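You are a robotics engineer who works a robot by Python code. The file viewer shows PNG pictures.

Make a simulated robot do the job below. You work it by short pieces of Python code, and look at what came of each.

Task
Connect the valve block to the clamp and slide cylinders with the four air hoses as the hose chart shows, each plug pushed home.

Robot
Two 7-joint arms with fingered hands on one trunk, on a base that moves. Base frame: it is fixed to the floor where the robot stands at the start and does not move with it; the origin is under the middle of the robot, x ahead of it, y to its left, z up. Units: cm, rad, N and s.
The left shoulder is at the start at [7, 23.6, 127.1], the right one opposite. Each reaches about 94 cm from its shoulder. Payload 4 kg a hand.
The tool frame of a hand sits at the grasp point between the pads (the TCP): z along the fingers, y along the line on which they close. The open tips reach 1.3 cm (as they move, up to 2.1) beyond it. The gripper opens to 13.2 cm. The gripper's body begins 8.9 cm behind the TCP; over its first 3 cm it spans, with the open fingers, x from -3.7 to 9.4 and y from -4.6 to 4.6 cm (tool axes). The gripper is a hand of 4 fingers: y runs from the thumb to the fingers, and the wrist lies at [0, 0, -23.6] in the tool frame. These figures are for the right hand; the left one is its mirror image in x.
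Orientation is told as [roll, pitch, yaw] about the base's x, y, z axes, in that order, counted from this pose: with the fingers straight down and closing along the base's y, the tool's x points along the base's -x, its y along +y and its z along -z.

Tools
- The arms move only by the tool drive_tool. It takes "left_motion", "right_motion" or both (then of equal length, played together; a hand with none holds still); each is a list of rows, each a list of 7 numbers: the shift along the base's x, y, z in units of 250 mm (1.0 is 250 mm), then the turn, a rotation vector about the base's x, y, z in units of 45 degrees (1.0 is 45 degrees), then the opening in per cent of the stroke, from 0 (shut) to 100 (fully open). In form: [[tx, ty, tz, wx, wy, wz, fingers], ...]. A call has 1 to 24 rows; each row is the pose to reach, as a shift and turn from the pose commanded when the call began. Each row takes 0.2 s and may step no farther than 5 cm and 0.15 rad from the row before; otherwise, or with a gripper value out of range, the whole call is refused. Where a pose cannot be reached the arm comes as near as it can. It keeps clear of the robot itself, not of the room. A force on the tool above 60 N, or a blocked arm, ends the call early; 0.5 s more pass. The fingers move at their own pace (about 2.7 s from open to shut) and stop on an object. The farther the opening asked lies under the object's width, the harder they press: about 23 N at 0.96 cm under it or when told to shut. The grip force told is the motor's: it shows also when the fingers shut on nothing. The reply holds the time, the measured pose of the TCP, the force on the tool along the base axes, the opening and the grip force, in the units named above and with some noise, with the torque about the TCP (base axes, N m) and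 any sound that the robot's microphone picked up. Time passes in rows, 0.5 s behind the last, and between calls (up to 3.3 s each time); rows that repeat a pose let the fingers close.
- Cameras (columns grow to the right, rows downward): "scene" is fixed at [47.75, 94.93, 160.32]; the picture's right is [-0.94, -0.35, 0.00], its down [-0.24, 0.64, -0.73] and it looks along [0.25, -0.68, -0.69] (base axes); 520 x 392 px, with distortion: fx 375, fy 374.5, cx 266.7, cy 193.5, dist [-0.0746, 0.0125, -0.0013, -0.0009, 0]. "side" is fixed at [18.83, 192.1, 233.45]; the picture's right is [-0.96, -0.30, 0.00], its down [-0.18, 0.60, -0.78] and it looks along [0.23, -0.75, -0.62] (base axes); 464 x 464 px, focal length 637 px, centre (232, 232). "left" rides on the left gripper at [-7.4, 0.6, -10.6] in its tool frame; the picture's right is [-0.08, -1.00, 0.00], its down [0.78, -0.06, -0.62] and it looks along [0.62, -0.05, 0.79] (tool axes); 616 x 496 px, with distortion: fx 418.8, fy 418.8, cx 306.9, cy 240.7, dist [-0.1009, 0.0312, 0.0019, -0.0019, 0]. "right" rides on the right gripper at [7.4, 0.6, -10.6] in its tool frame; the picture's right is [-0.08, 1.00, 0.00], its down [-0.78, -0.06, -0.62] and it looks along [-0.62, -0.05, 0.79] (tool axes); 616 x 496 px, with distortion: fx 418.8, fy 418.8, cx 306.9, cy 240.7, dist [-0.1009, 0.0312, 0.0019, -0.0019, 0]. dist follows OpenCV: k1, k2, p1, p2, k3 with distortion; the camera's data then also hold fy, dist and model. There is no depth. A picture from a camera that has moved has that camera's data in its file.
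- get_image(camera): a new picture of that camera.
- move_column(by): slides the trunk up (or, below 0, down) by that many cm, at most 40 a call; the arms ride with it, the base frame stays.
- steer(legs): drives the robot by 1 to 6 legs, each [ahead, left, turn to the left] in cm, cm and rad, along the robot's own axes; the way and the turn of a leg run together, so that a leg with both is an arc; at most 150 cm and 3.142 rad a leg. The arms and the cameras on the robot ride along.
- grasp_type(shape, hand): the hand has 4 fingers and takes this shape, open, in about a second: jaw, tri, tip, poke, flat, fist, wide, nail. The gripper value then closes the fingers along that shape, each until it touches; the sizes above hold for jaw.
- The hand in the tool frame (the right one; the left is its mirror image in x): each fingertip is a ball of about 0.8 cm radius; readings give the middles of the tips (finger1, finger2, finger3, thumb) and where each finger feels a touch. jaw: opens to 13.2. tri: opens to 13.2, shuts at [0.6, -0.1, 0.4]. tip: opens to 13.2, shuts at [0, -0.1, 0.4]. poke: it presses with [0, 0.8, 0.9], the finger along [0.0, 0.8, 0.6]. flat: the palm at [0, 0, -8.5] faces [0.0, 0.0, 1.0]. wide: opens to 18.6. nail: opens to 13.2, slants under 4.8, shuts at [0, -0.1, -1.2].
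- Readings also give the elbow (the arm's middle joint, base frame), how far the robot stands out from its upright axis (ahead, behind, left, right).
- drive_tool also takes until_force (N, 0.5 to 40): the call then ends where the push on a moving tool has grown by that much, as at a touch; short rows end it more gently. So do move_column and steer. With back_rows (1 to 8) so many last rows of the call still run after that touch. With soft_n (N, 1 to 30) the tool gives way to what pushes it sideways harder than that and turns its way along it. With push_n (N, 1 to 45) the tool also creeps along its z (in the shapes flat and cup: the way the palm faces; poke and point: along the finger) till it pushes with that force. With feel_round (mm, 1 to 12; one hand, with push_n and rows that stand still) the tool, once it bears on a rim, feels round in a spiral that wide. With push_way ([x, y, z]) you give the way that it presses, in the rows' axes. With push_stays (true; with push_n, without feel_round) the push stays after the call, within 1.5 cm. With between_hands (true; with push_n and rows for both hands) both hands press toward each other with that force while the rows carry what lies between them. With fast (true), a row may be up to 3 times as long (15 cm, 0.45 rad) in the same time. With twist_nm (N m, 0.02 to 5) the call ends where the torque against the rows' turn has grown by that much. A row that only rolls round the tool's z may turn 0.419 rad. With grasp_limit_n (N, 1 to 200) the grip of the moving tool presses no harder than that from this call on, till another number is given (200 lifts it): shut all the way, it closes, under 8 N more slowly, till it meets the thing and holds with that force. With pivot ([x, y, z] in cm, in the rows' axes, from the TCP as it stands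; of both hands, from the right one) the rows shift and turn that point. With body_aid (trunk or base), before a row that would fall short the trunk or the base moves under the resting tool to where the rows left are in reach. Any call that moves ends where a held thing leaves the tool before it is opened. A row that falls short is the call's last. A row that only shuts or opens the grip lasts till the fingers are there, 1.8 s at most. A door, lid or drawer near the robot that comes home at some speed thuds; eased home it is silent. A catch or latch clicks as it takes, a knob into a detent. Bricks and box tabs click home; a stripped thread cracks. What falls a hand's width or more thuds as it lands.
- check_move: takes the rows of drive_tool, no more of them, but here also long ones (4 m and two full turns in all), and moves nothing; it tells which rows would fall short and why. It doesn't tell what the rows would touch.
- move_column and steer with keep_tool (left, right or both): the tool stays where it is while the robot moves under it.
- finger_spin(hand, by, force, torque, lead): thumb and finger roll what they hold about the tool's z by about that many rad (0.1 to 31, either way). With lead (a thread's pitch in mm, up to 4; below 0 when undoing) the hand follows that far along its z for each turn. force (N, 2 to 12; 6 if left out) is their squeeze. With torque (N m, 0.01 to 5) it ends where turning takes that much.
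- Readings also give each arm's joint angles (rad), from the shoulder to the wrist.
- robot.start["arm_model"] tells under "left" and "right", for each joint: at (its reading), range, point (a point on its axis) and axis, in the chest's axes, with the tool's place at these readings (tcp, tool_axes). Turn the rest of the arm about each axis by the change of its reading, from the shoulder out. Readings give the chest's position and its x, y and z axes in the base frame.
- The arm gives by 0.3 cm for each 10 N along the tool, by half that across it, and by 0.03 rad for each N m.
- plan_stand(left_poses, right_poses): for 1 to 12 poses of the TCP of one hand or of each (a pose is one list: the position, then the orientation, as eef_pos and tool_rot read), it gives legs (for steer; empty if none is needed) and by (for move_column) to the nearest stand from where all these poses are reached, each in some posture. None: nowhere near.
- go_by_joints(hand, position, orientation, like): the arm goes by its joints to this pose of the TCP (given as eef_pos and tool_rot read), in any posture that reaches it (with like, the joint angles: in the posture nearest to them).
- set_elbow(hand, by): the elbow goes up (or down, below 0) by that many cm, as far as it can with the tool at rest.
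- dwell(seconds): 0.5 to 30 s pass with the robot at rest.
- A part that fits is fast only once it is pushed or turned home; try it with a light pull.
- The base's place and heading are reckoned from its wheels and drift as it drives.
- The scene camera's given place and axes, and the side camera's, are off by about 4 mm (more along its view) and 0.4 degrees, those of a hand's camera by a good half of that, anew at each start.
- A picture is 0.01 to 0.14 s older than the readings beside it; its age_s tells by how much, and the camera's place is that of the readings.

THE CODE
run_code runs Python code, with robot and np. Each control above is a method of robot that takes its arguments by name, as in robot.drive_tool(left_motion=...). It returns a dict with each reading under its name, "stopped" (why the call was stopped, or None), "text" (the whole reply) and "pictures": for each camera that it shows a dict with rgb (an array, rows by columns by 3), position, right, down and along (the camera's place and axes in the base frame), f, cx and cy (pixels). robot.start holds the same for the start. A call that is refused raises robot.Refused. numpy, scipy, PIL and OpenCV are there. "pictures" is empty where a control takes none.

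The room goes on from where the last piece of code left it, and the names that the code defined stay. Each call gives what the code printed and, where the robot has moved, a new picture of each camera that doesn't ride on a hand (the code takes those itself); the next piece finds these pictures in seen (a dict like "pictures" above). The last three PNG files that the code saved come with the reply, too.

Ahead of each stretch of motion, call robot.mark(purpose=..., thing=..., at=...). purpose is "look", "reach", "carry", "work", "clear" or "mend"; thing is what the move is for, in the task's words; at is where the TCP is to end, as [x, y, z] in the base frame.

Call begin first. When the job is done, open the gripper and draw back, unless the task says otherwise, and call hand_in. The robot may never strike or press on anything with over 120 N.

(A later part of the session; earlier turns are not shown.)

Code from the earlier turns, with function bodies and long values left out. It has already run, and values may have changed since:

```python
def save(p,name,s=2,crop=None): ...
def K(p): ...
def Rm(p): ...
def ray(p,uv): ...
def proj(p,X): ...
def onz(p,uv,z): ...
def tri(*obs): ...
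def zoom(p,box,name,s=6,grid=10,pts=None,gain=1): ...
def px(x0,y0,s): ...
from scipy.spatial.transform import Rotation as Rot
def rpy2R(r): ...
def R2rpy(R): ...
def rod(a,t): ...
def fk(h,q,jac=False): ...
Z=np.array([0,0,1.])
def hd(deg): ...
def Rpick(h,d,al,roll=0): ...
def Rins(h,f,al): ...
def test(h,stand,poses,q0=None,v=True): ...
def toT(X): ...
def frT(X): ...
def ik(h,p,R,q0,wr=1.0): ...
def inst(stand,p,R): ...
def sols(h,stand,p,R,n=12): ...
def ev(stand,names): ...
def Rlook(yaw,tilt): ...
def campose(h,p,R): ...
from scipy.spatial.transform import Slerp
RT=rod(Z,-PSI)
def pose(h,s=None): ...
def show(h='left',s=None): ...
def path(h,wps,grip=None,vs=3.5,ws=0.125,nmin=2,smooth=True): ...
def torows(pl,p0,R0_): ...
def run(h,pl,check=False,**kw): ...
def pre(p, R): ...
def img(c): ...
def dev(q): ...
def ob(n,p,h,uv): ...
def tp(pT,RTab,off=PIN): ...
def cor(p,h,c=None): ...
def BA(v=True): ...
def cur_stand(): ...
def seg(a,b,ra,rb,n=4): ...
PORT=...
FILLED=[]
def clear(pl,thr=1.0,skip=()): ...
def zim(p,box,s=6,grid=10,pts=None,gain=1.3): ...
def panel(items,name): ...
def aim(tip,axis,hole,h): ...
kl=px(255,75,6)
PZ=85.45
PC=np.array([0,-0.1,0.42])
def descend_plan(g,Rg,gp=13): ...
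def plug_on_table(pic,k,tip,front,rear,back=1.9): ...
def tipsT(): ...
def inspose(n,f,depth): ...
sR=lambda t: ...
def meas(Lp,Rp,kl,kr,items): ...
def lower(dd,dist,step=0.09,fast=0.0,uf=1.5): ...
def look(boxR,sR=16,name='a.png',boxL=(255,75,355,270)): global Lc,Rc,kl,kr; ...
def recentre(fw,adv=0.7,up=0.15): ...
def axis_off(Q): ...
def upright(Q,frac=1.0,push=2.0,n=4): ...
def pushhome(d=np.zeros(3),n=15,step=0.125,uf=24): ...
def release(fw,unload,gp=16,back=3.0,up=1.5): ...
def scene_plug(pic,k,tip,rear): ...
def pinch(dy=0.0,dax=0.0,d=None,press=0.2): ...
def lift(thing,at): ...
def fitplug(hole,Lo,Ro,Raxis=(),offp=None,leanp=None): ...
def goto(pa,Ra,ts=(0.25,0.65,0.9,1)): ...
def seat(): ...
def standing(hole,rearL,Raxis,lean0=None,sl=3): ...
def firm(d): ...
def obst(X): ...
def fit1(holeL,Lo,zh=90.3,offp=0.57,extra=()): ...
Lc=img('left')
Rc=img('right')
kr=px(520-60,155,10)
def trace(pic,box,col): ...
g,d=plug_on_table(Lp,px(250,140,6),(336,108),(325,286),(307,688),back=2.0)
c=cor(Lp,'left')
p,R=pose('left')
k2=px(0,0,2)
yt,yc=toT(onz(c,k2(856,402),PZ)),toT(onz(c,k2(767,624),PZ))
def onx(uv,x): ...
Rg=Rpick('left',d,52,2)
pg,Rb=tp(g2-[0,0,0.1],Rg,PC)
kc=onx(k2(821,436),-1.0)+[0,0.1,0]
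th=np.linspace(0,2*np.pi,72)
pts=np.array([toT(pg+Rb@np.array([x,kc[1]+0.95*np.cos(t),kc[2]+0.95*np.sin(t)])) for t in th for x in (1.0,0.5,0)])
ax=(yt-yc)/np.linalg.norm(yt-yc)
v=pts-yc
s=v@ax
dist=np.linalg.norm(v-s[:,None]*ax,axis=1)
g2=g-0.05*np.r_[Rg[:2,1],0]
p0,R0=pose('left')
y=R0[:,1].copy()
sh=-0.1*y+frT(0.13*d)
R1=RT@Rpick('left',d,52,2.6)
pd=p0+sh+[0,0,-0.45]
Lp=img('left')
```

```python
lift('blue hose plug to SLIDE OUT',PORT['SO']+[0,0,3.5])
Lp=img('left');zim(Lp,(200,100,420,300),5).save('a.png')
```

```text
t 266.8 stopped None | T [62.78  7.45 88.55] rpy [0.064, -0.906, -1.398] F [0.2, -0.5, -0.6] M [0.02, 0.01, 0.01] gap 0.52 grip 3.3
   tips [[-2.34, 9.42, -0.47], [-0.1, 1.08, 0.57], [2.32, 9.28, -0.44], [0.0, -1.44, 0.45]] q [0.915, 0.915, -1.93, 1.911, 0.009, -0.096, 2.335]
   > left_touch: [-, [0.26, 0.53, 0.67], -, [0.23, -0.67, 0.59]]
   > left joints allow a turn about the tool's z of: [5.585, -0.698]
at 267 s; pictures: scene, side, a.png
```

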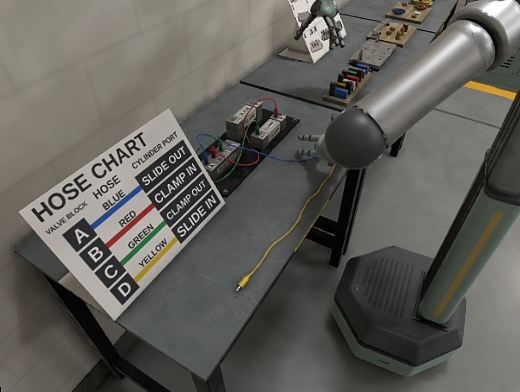

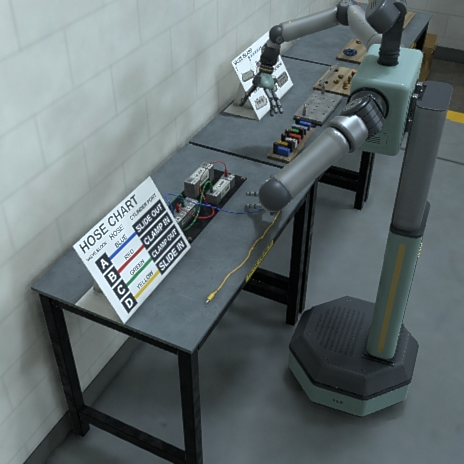

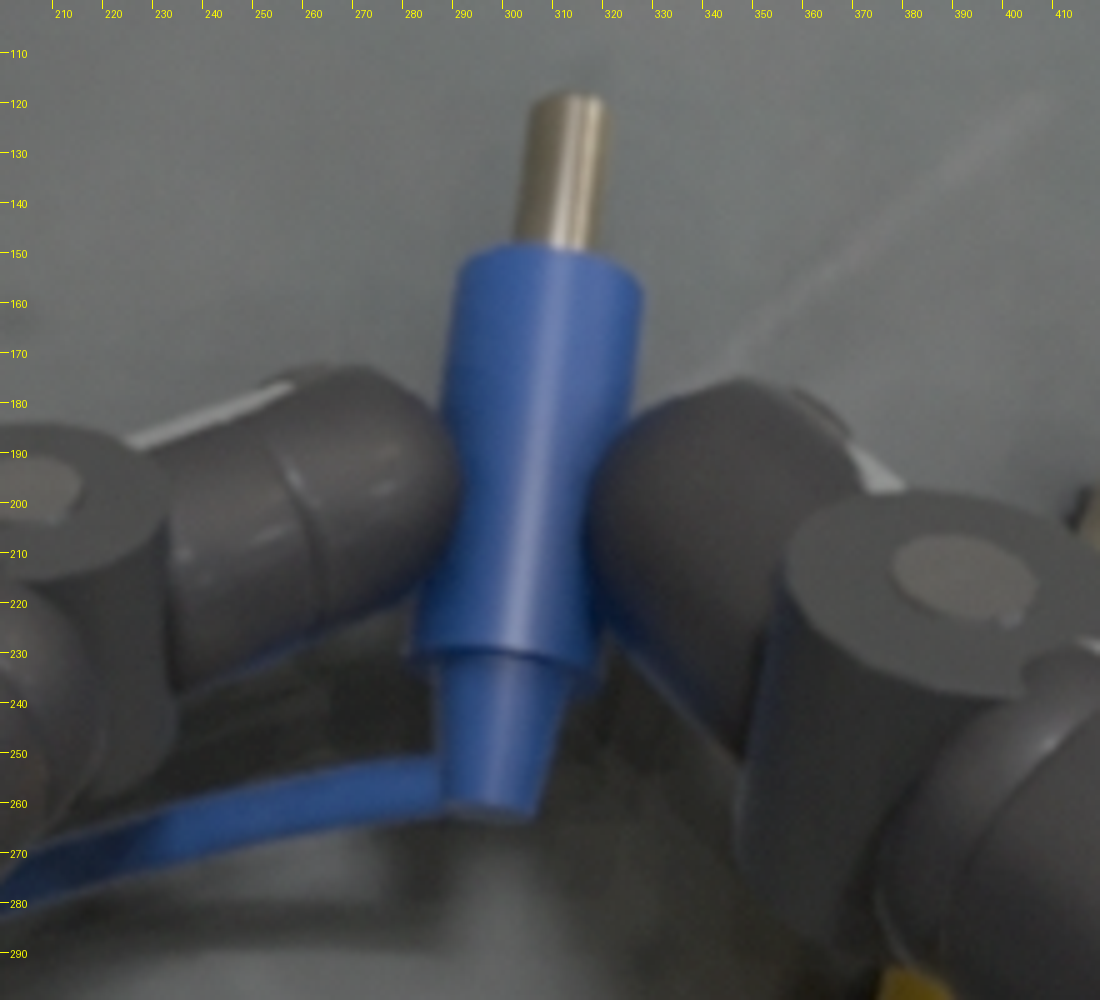

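```python
f=-36;fw=RT@hd(f);lf=np.cross(Z,fw)
pi_,Ri=inspose('SO',f,-1.3)
p0,R0=pose('left');Rm1=RT@Rins('left',hd(55),72)
sl=Slerp([0,1],Rot.from_matrix([R0,Rm1]))
wps=[(frT([65.5,9,94]),sR(0.25)),(frT([73,12,101]),Rm1),(frT([82,14,104]),RT@Rins('left',hd(5),56)),(pi_+frT([-2.5,0.5,5.5]),RT@Rins('left',hd(-30),50)),(pi_+frT([-0.3,0,2.5]),Ri),(pi_,Ri)]
pl=path('left',wps,grip=0,vs=2.3,ws=0.11)
print(len(pl),toT(pi_));clear(pl,1.5);r=run('left',pl,check=True)
```

```text
32 [94.59 14.79 97.74]
clearance< 1.5 {('idleC', 'redhose'): (0.52, 30), ('idleN', 'redhose'): (1.1, 31)}
every row is in reach
left fingertips at the last pose, as now bent (base frame): [[87.7, -6.1, 96.6], [95.4, -2.0, 97.2], [90.3, -8.6, 99.5], [97.0, -0.2, 97.4]]
at 267 s; pictures: scene, side
```

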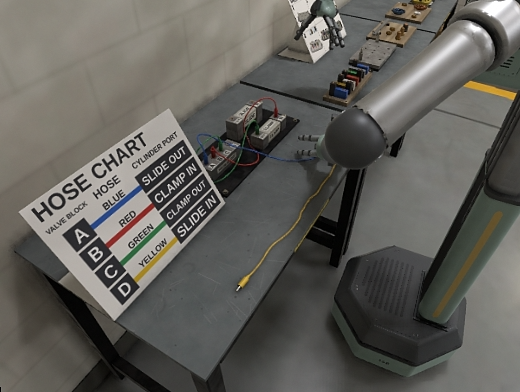

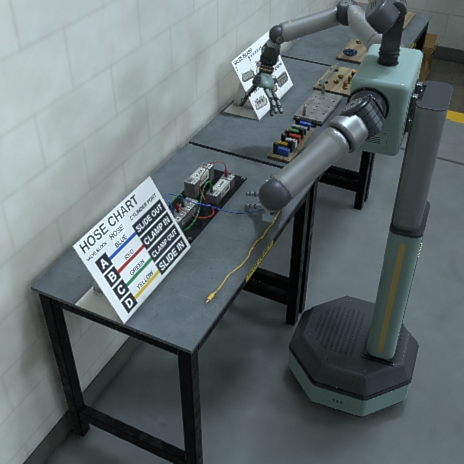

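```python
run('left',pl);show()
look((276,282,321,357),14,boxL=(255,60,355,270))
zim(Lc,(0,0,616,496),2,grid=50).save('b.png')
S=img('scene');zim(S,(170,70,330,210),6).save('c.png')
```

```text
t 274.8 stopped None | T [94.64 14.8  97.46] rpy [0.002, 0.695, 2.352] F [0.1, 0.0, 0.3] M [0.02, 0.01, 0.04] gap 0.51 grip 2.9
   tips [[-2.31, 9.0, -0.29], [0.02, 0.96, 0.51], [2.24, 9.62, -0.67], [0.0, -1.44, 0.45]] q [1.508, 0.492, -2.135, 1.33, -0.29, -0.038, 0.169]
   > left_touch: [-, [0.26, 0.36, 0.69], -, [0.13, -0.71, 0.6]]
   > left joints allow a turn about the tool's z of: [3.491, -4.712]
offsets [   0  600 1230]
at 275 s; pictures: scene, side, a.png, b.png, c.png
```

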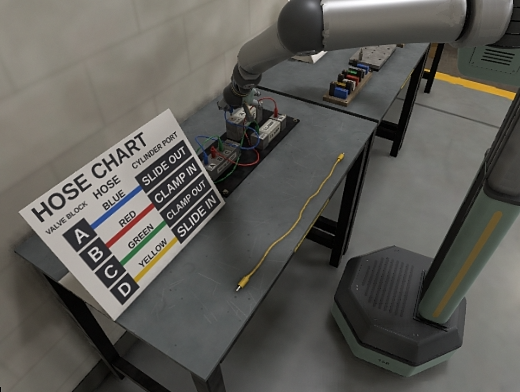

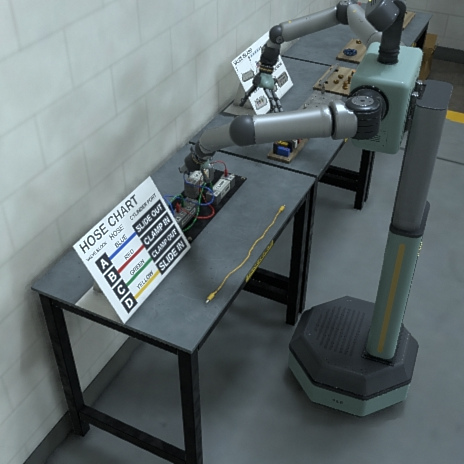

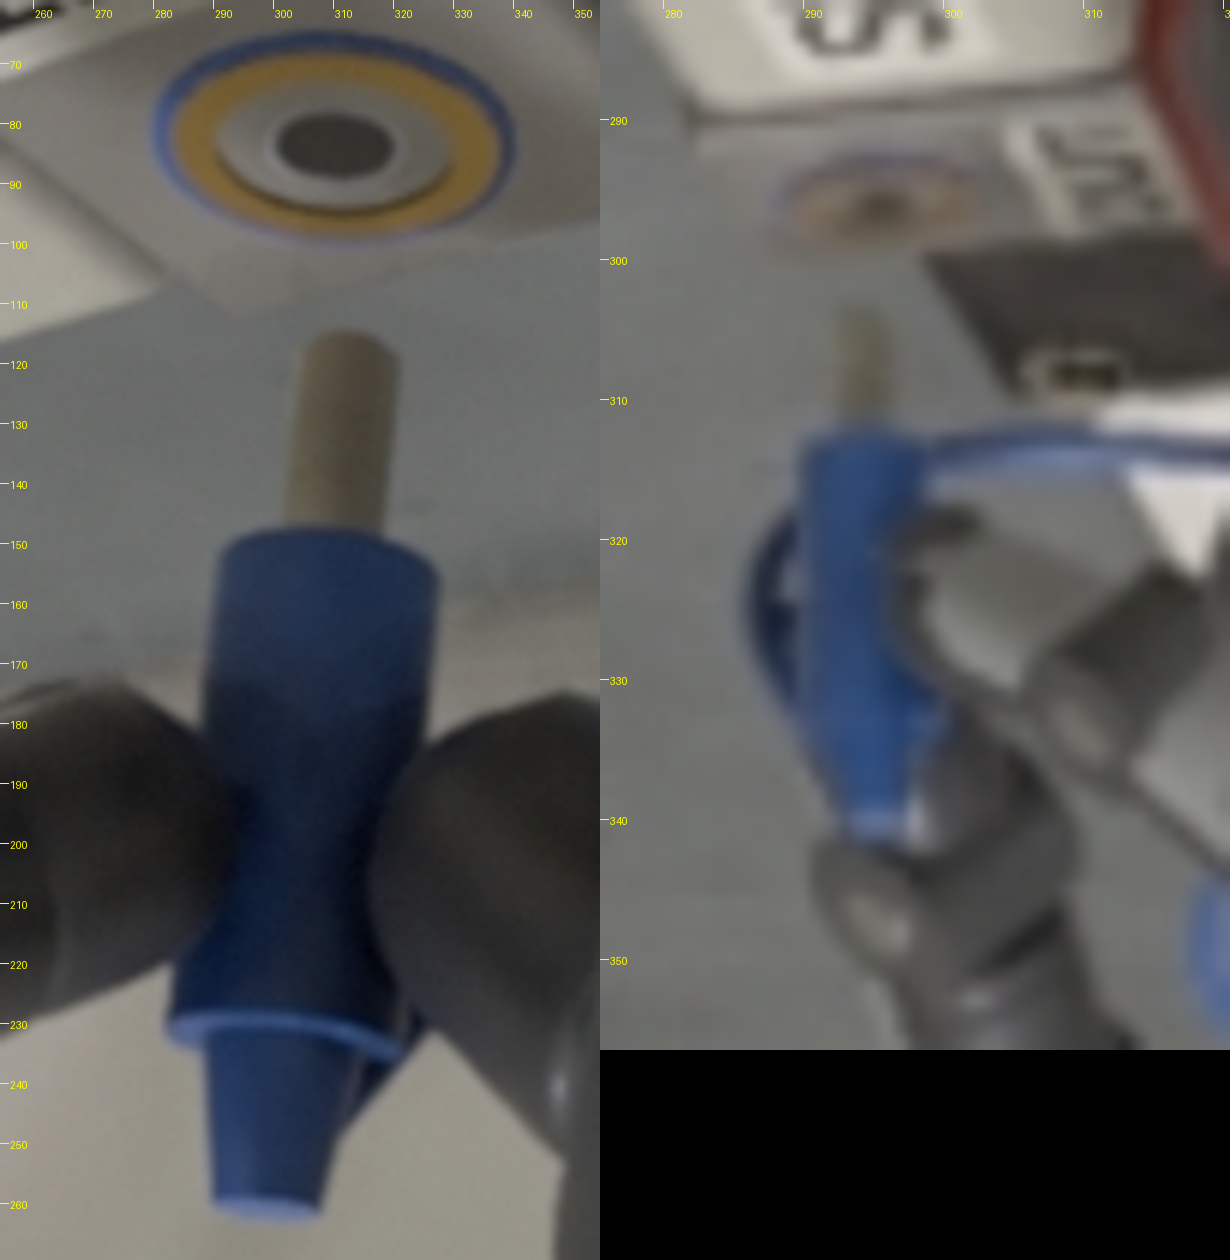

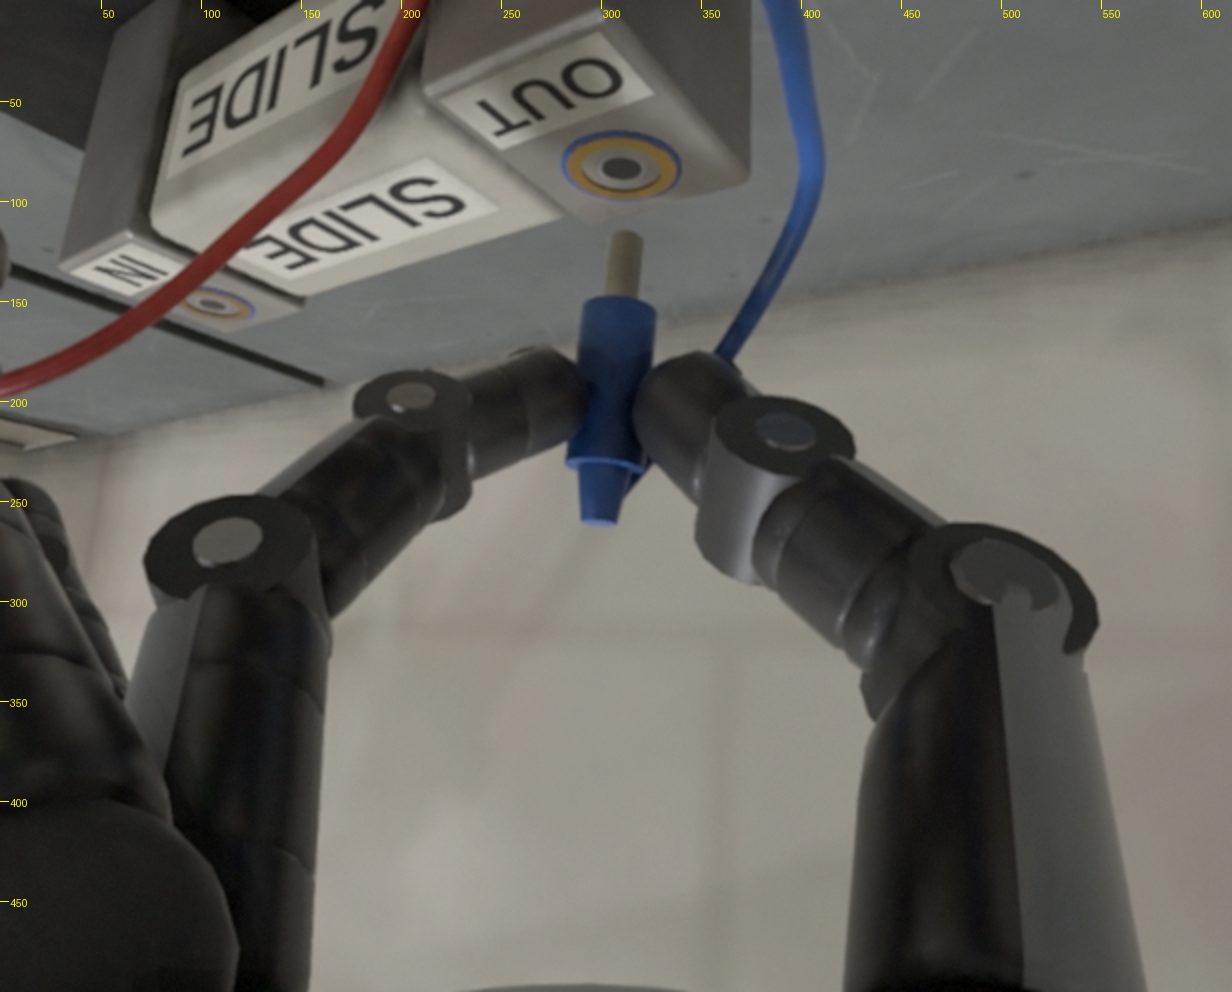

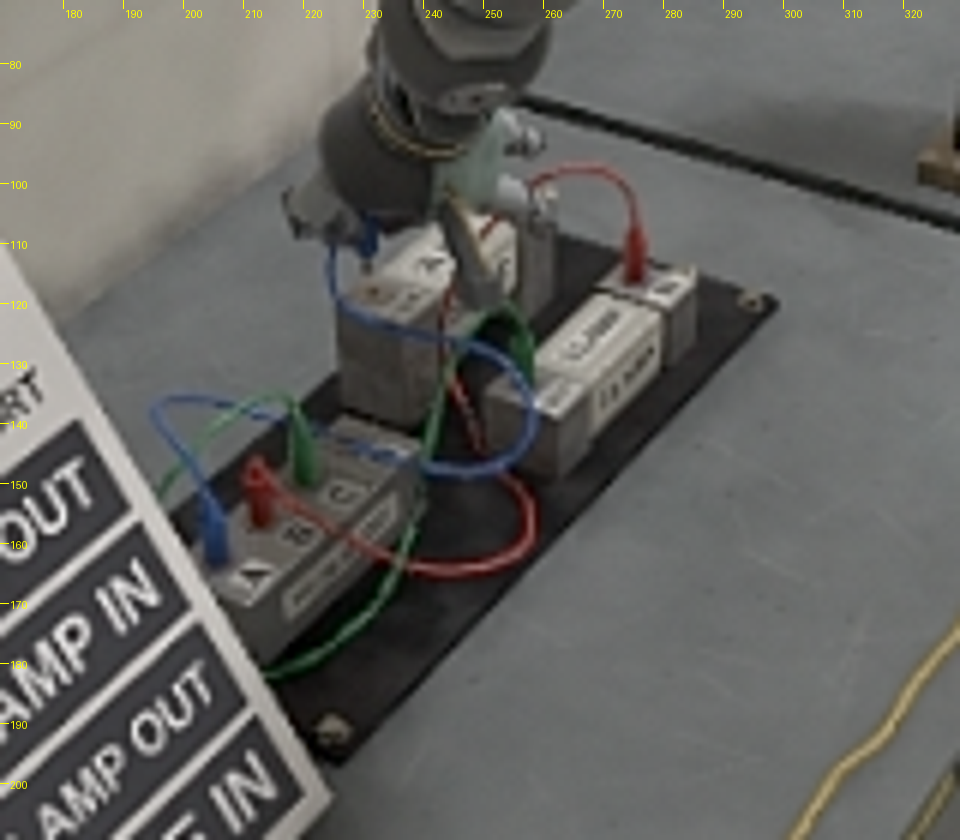

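```python
Q=fitplug([(335,146),(880,206)],{'tip':(353,353),'front':(331,568),'rear':(284,1037),'cone':(266,1210)},{'tip':(864,310),'front':(865,445),'cone':(876,822)},[],0.57)
```

```text
hole [95.41 14.5  92.84] [array([0.3, 0.6]), array([ 0.1, -0.1])] hole-tip [-0.22 -0.04 -1.22] fwd -0.15 lean(top) [-1.17 -2.38] fwd lean 0.5 offset 0.68 res [-0.2 -0.5  0.2 -1.5 -0.4  1.9  0.3 -0.5 -0.8  1.3  0.1  0.7  0.4  0.3  1.1]
at 275 s; pictures: none, as the robot has not moved
```

```python
pa,Ra=aim(Q['tip'],Q['tip']-Q['rear'],Q['hole']-0.08*fw,0.4)
robot.mark(purpose='work',thing='blue hose plug into SLIDE OUT',at=(pa-[0,0,2.0]).tolist())
goto(pa,Ra)
lower(np.zeros(3),1.4,uf=1.8)
look((276,282,321,357),14,boxL=(255,60,355,270))
```

```text
t 276.1 stopped None | T [94.48 15.07 96.73] rpy [0.06, 0.707, 2.389] F [0.6, 0.1, 0.0] M [0.0, -0.04, 0.01] gap 0.51 grip 2.6
   tips [[-2.31, 9.0, -0.29], [0.02, 0.96, 0.51], [2.24, 9.62, -0.67], [0.0, -1.44, 0.45]] q [1.48, 0.503, -2.124, 1.304, -0.264, 0.003, 0.168]
   > left_touch: [-, [0.16, 0.44, 0.64], -, [0.17, -0.69, 0.61]]
   > left joints allow a turn about the tool's z of: [3.491, -4.887]
t 279.0 stopped stopped in row 12 (left hand): the force on the tool changed by as much as was asked; the commanded pose now lies on the row's line, as far along as the tool got | T [94.61 14.96 96.02] rpy [0.058, 0.706, 2.387] F [-0.1, 1.0, 1.9] M [0.0, 0.01, 0.0] gap 0.52 grip 2.5
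   tips [[-2.31, 9.0, -0.29], [0.02, 0.96, 0.51], [2.24, 9.62, -0.67], [0.0, -1.44, 0.45]] q [1.463, 0.494, -2.122, 1.286, -0.255, 0.005, 0.161]
   > left_touch: [-, [0.21, 0.41, 0.67], -, [0.22, -0.72, 0.61]]
   > left joints allow a turn about the tool's z of: [3.491, -4.887]
   > stopped in row 12 (left hand): the force on the tool changed by as much as was asked; the commanded pose now lies on the row's line, as far along as the tool got
went [ 0.13 -0.11 -0.71]
offsets [   0  600 1230]
at 279 s; pictures: scene, side, a.png
```

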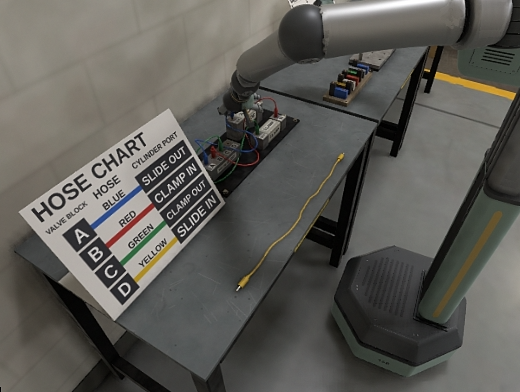

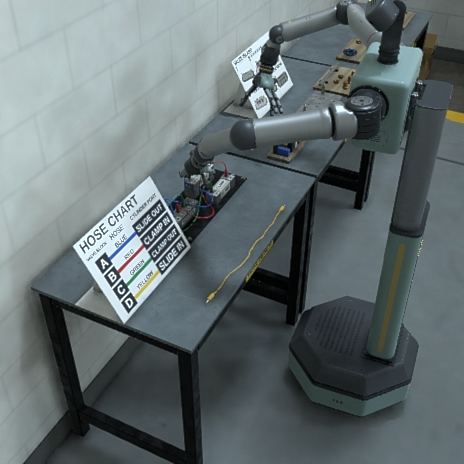

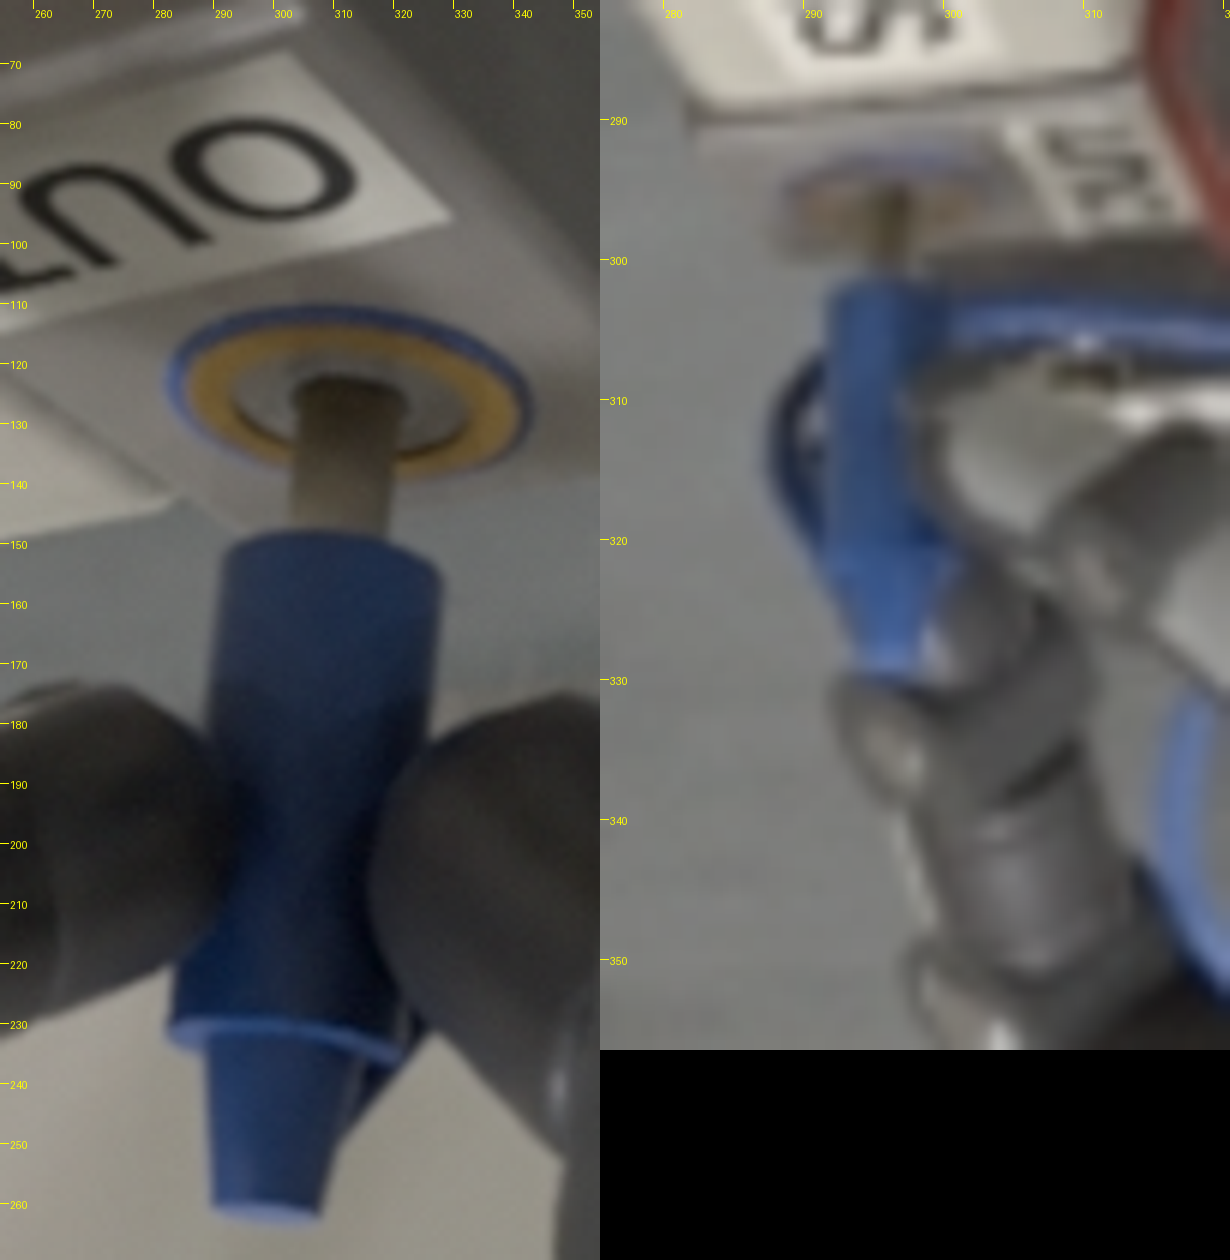

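```python
seat()
recentre(fw,0.75,0.25)
look((276,282,321,357),14,boxL=(255,60,355,270))
```

```text
t 280.6 stopped stopped in row 4 (left hand): the force on the tool changed by as much as was asked; the commanded pose now lies on the row's line, as far along as the tool got | T [94.46 14.95 96.02] rpy [0.058, 0.706, 2.387] F [0.2, 0.3, 0.8] M [0.03, 0.05, -0.01] gap 0.52 grip 4.8
   tips [[-2.32, 8.46, 0.07], [0.02, 0.96, 0.51], [2.31, 9.14, -0.24], [0.0, -1.44, 0.45]] q [1.459, 0.492, -2.121, 1.283, -0.255, 0.005, 0.159]
   > left_touch: [-, [0.13, 0.47, 0.55], -, [0.18, -0.7, 0.64]]
   > left joints allow a turn about the tool's z of: [3.491, -4.887]
   > stopped in row 4 (left hand): the force on the tool changed by as much as was asked; the commanded pose now lies on the row's line, as far along as the tool got
t 282.5 stopped None | T [95.12 14.38 96.16] rpy [0.058, 0.706, 2.389] F [0.0, 0.2, 0.4] M [0.02, -0.01, 0.01] gap 1.38 grip 0.0
   tips [[-2.33, 10.31, -1.21], [0.04, 1.62, 0.66], [2.28, 9.98, -0.94], [-0.08, -1.79, 0.46]] q [1.459, 0.476, -2.114, 1.262, -0.264, 0.014, 0.164]
   > left joints allow a turn about the tool's z of: [3.491, -4.887]
offsets [   0  600 1230]
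at 282 s; pictures: scene, side, a.png
```

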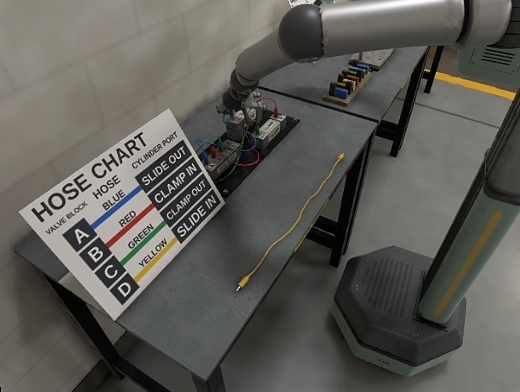

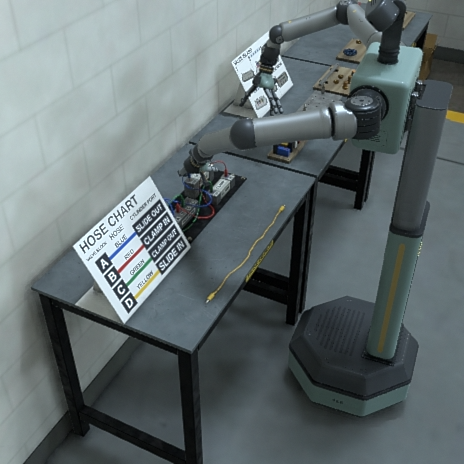

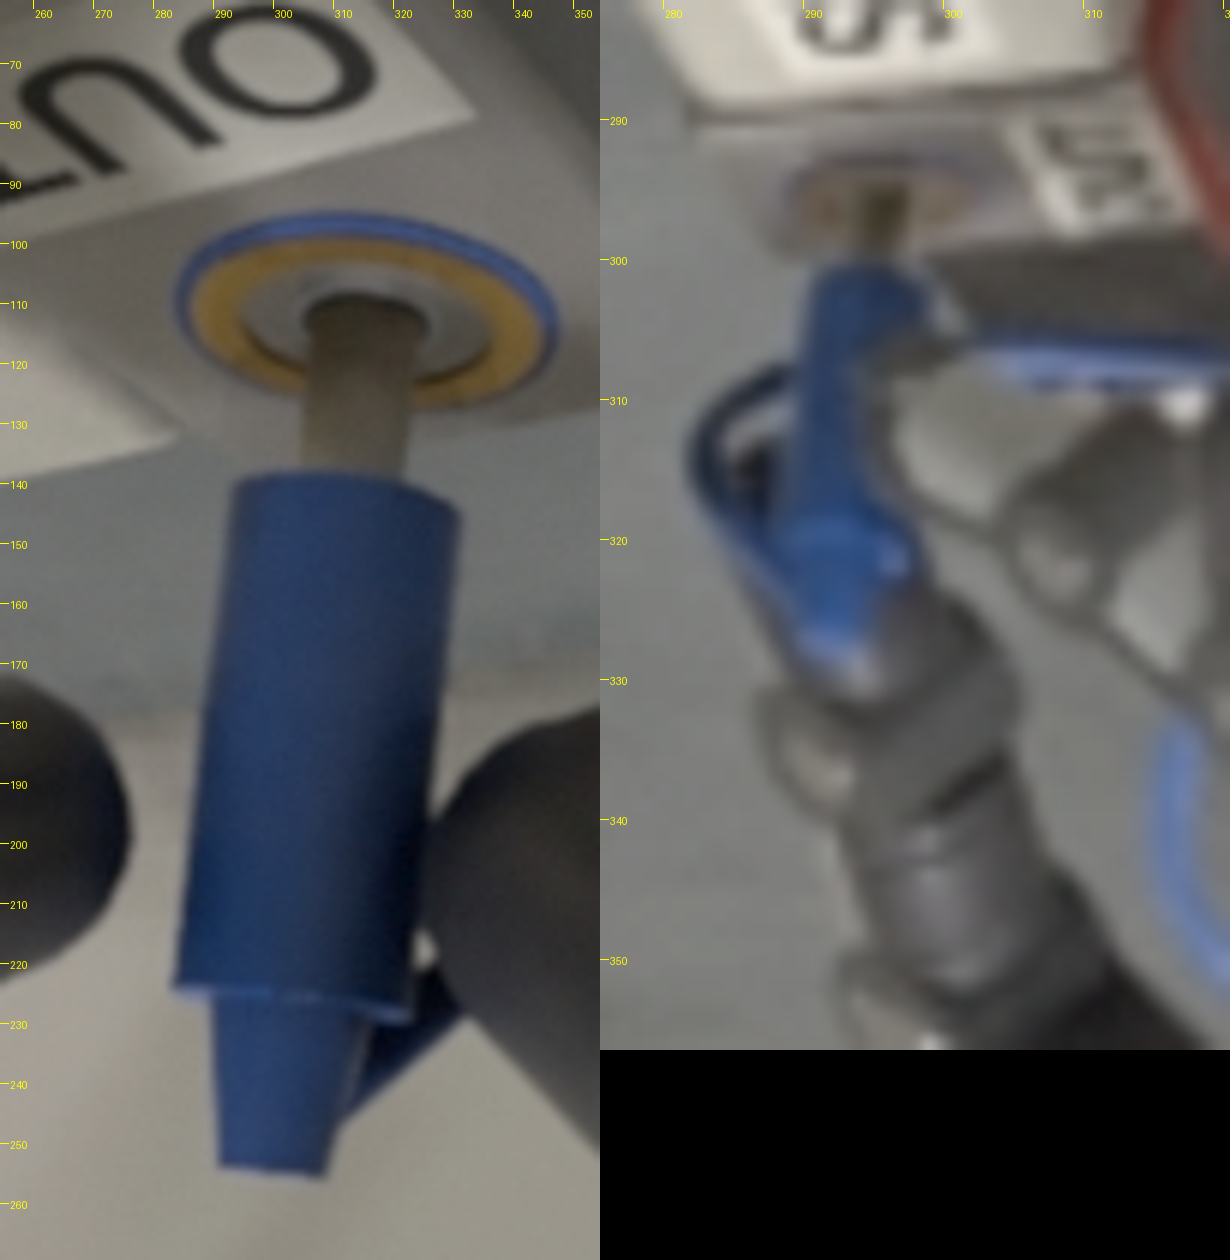

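```python
Q=meas(Lc,Rc,kl,kr,[('hole',(367,324),(882,206)),('rear',(292,1004),(843,545)),('cone',(272,1171),(833,645))])
off,back=axis_off(Q)
Q=standing([(367,324),(882,206)],(292,1004),[(869,285),(843,545)]);off,back=axis_off(Q)
```

```text
hole [95.38 14.43 92.88] tool [-1.98 -0.34  2.6 ] [array([0.5, 1. ]), array([ 0.1, -0.3])]
rear [95.79 14.05 96.46] tool [ 0.76 -0.11  0.24] [array([-0.5, -1.5]), array([-0.1,  0.3])]
cone [95.87 13.99 97.39] tool [ 1.43 -0.07 -0.4 ] [array([0., 0.]), array([-0., -0.])]
lean [ 6.46 -6.05] to axis [ 0.36 -0.01 -0.04] fwd 0.3 pinch height 2.9
hole [95.38 14.43 92.88] [array([0.5, 1. ]), array([ 0.1, -0.3])] len 3.7 fwd lean 8.2 res [-0.  -0.   0.8 -0.2]
lean [ 6.37 -5.25] to axis [ 0.36  0.03 -0.04] fwd 0.27 pinch height 2.9
at 282 s; pictures: none, as the robot has not moved
```

```python
firm(0.85*np.r_[off[:2],0])
pl=upright(Q,0.8,n=3)
p1,R1,_=pl[-1];rad=RT@hd(-10)
pl+=[(p1-0.3*rad*min(1,i/6)-[0,0,0.145*i],R1,0) for i in range(1,17)]
p=pose('left')[0]
run('left',pl,until_force=25);show();print('went',toT(pose('left')[0]-p))
look((276,282,321,357),14,boxL=(255,60,355,270))
```

```text
t 285.0 stopped None | T [95.5  14.58 96.09] rpy [0.059, 0.705, 2.391] F [-1.4, -0.2, 0.1] M [0.0, 0.08, 0.03] gap 0.62 grip 20.3
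   tips [[-2.26, 8.58, -0.01], [-0.03, 1.09, 0.45], [2.26, 8.25, 0.21], [0.01, -1.35, 0.37]] q [1.457, 0.468, -2.112, 1.243, -0.265, 0.026, 0.162]
   > left_mean force: [-0.36, -0.02, -0.07]
   > left_touch: [-, [0.0, 0.68, 0.48], -, [0.0, -0.6, 0.33]]
   > right_mean force: [0.07, -0.07, -0.09]
   > left joints allow a turn about the tool's z of: [3.491, -4.887]
t 289.0 stopped None | T [94.92 14.88 94.83] rpy [0.079, 0.832, 2.402] F [-2.1, 1.8, 18.0] M [-0.05, 0.0, 0.01] gap 0.69 grip 19.8
   tips [[-2.26, 8.58, -0.01], [-0.02, 1.22, 0.46], [2.26, 8.25, 0.21], [-0.08, -1.26, 0.3]] q [1.363, 0.522, -2.093, 1.25, -0.086, 0.005, 0.082]
   > left_touch: [-, [-0.01, 0.77, 0.45], -, [0.03, -0.56, 0.22]]
   > left joints allow a turn about the tool's z of: [3.316, -4.887]
   > heard: snap
went [-0.59  0.3  -1.26]
offsets [   0  600 1230]
at 289 s; pictures: scene, side, a.png
```

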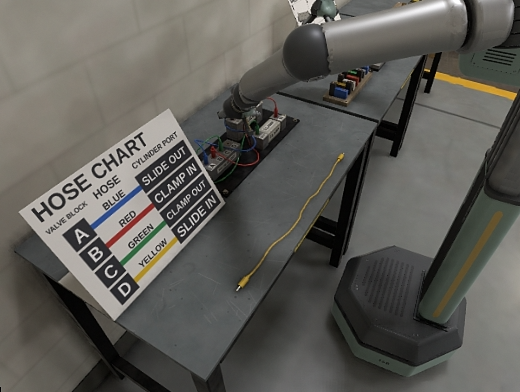

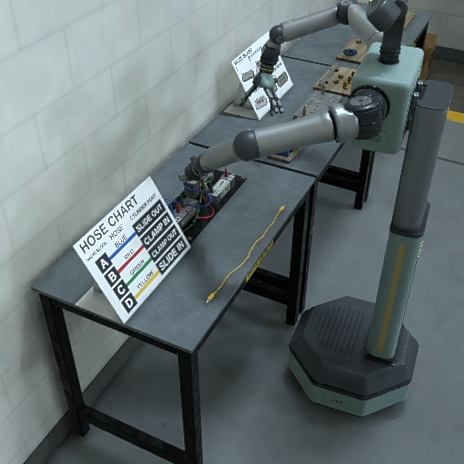

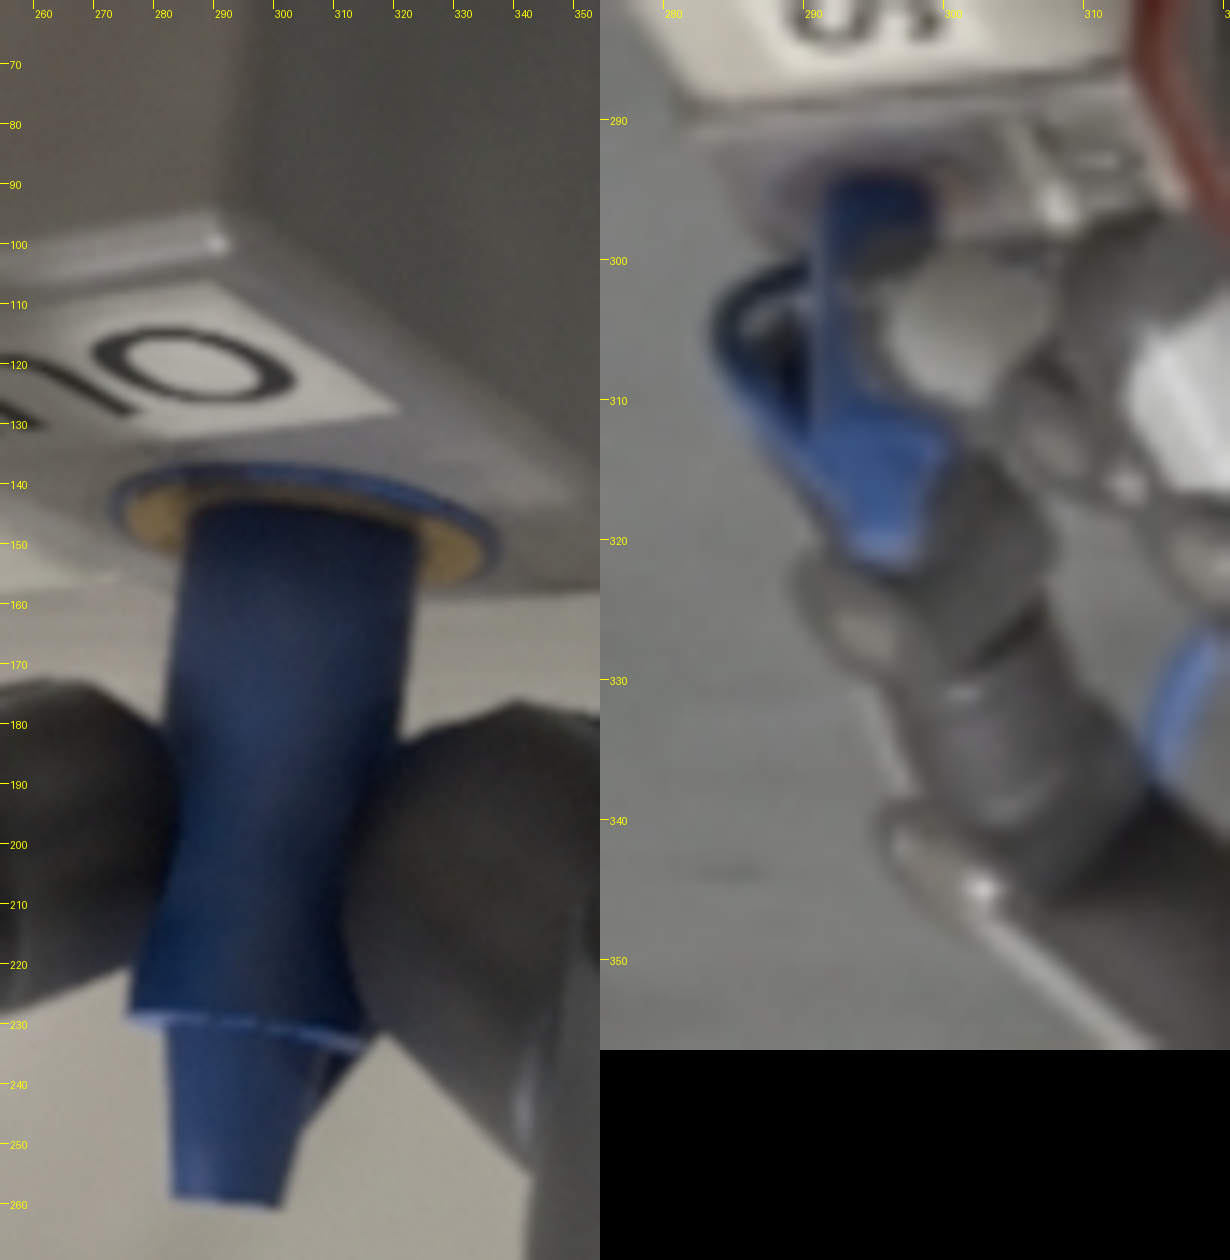

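```python
release(fw,1.0,back=2.8,up=5.0)
FILLED.append('SO')
S=img('scene');Rc=img('right');Lc=img('left')
zim(S,(185,90,295,190),9).save('a.png');zim(Rc,(270,230,410,370),7).save('b.png');zim(Lc,(0,0,616,496),2,grid=50).save('c.png')
```

```text
t 292.1 stopped None | T [92.53 16.69 99.72] rpy [0.078, 0.817, 2.396] F [-0.3, 0.9, 0.1] M [-0.01, -0.01, 0.02] gap 2.24 grip 0.0
   tips [[-2.35, 9.8, -0.82], [0.07, 1.96, 0.41], [2.28, 10.17, -1.21], [0.05, -2.14, 0.4]] q [1.496, 0.656, -2.11, 1.477, -0.161, -0.045, 0.099]
   > left joints allow a turn about the tool's z of: [3.316, -4.538]
at 292 s; pictures: scene, side, a.png, b.png, c.png
```

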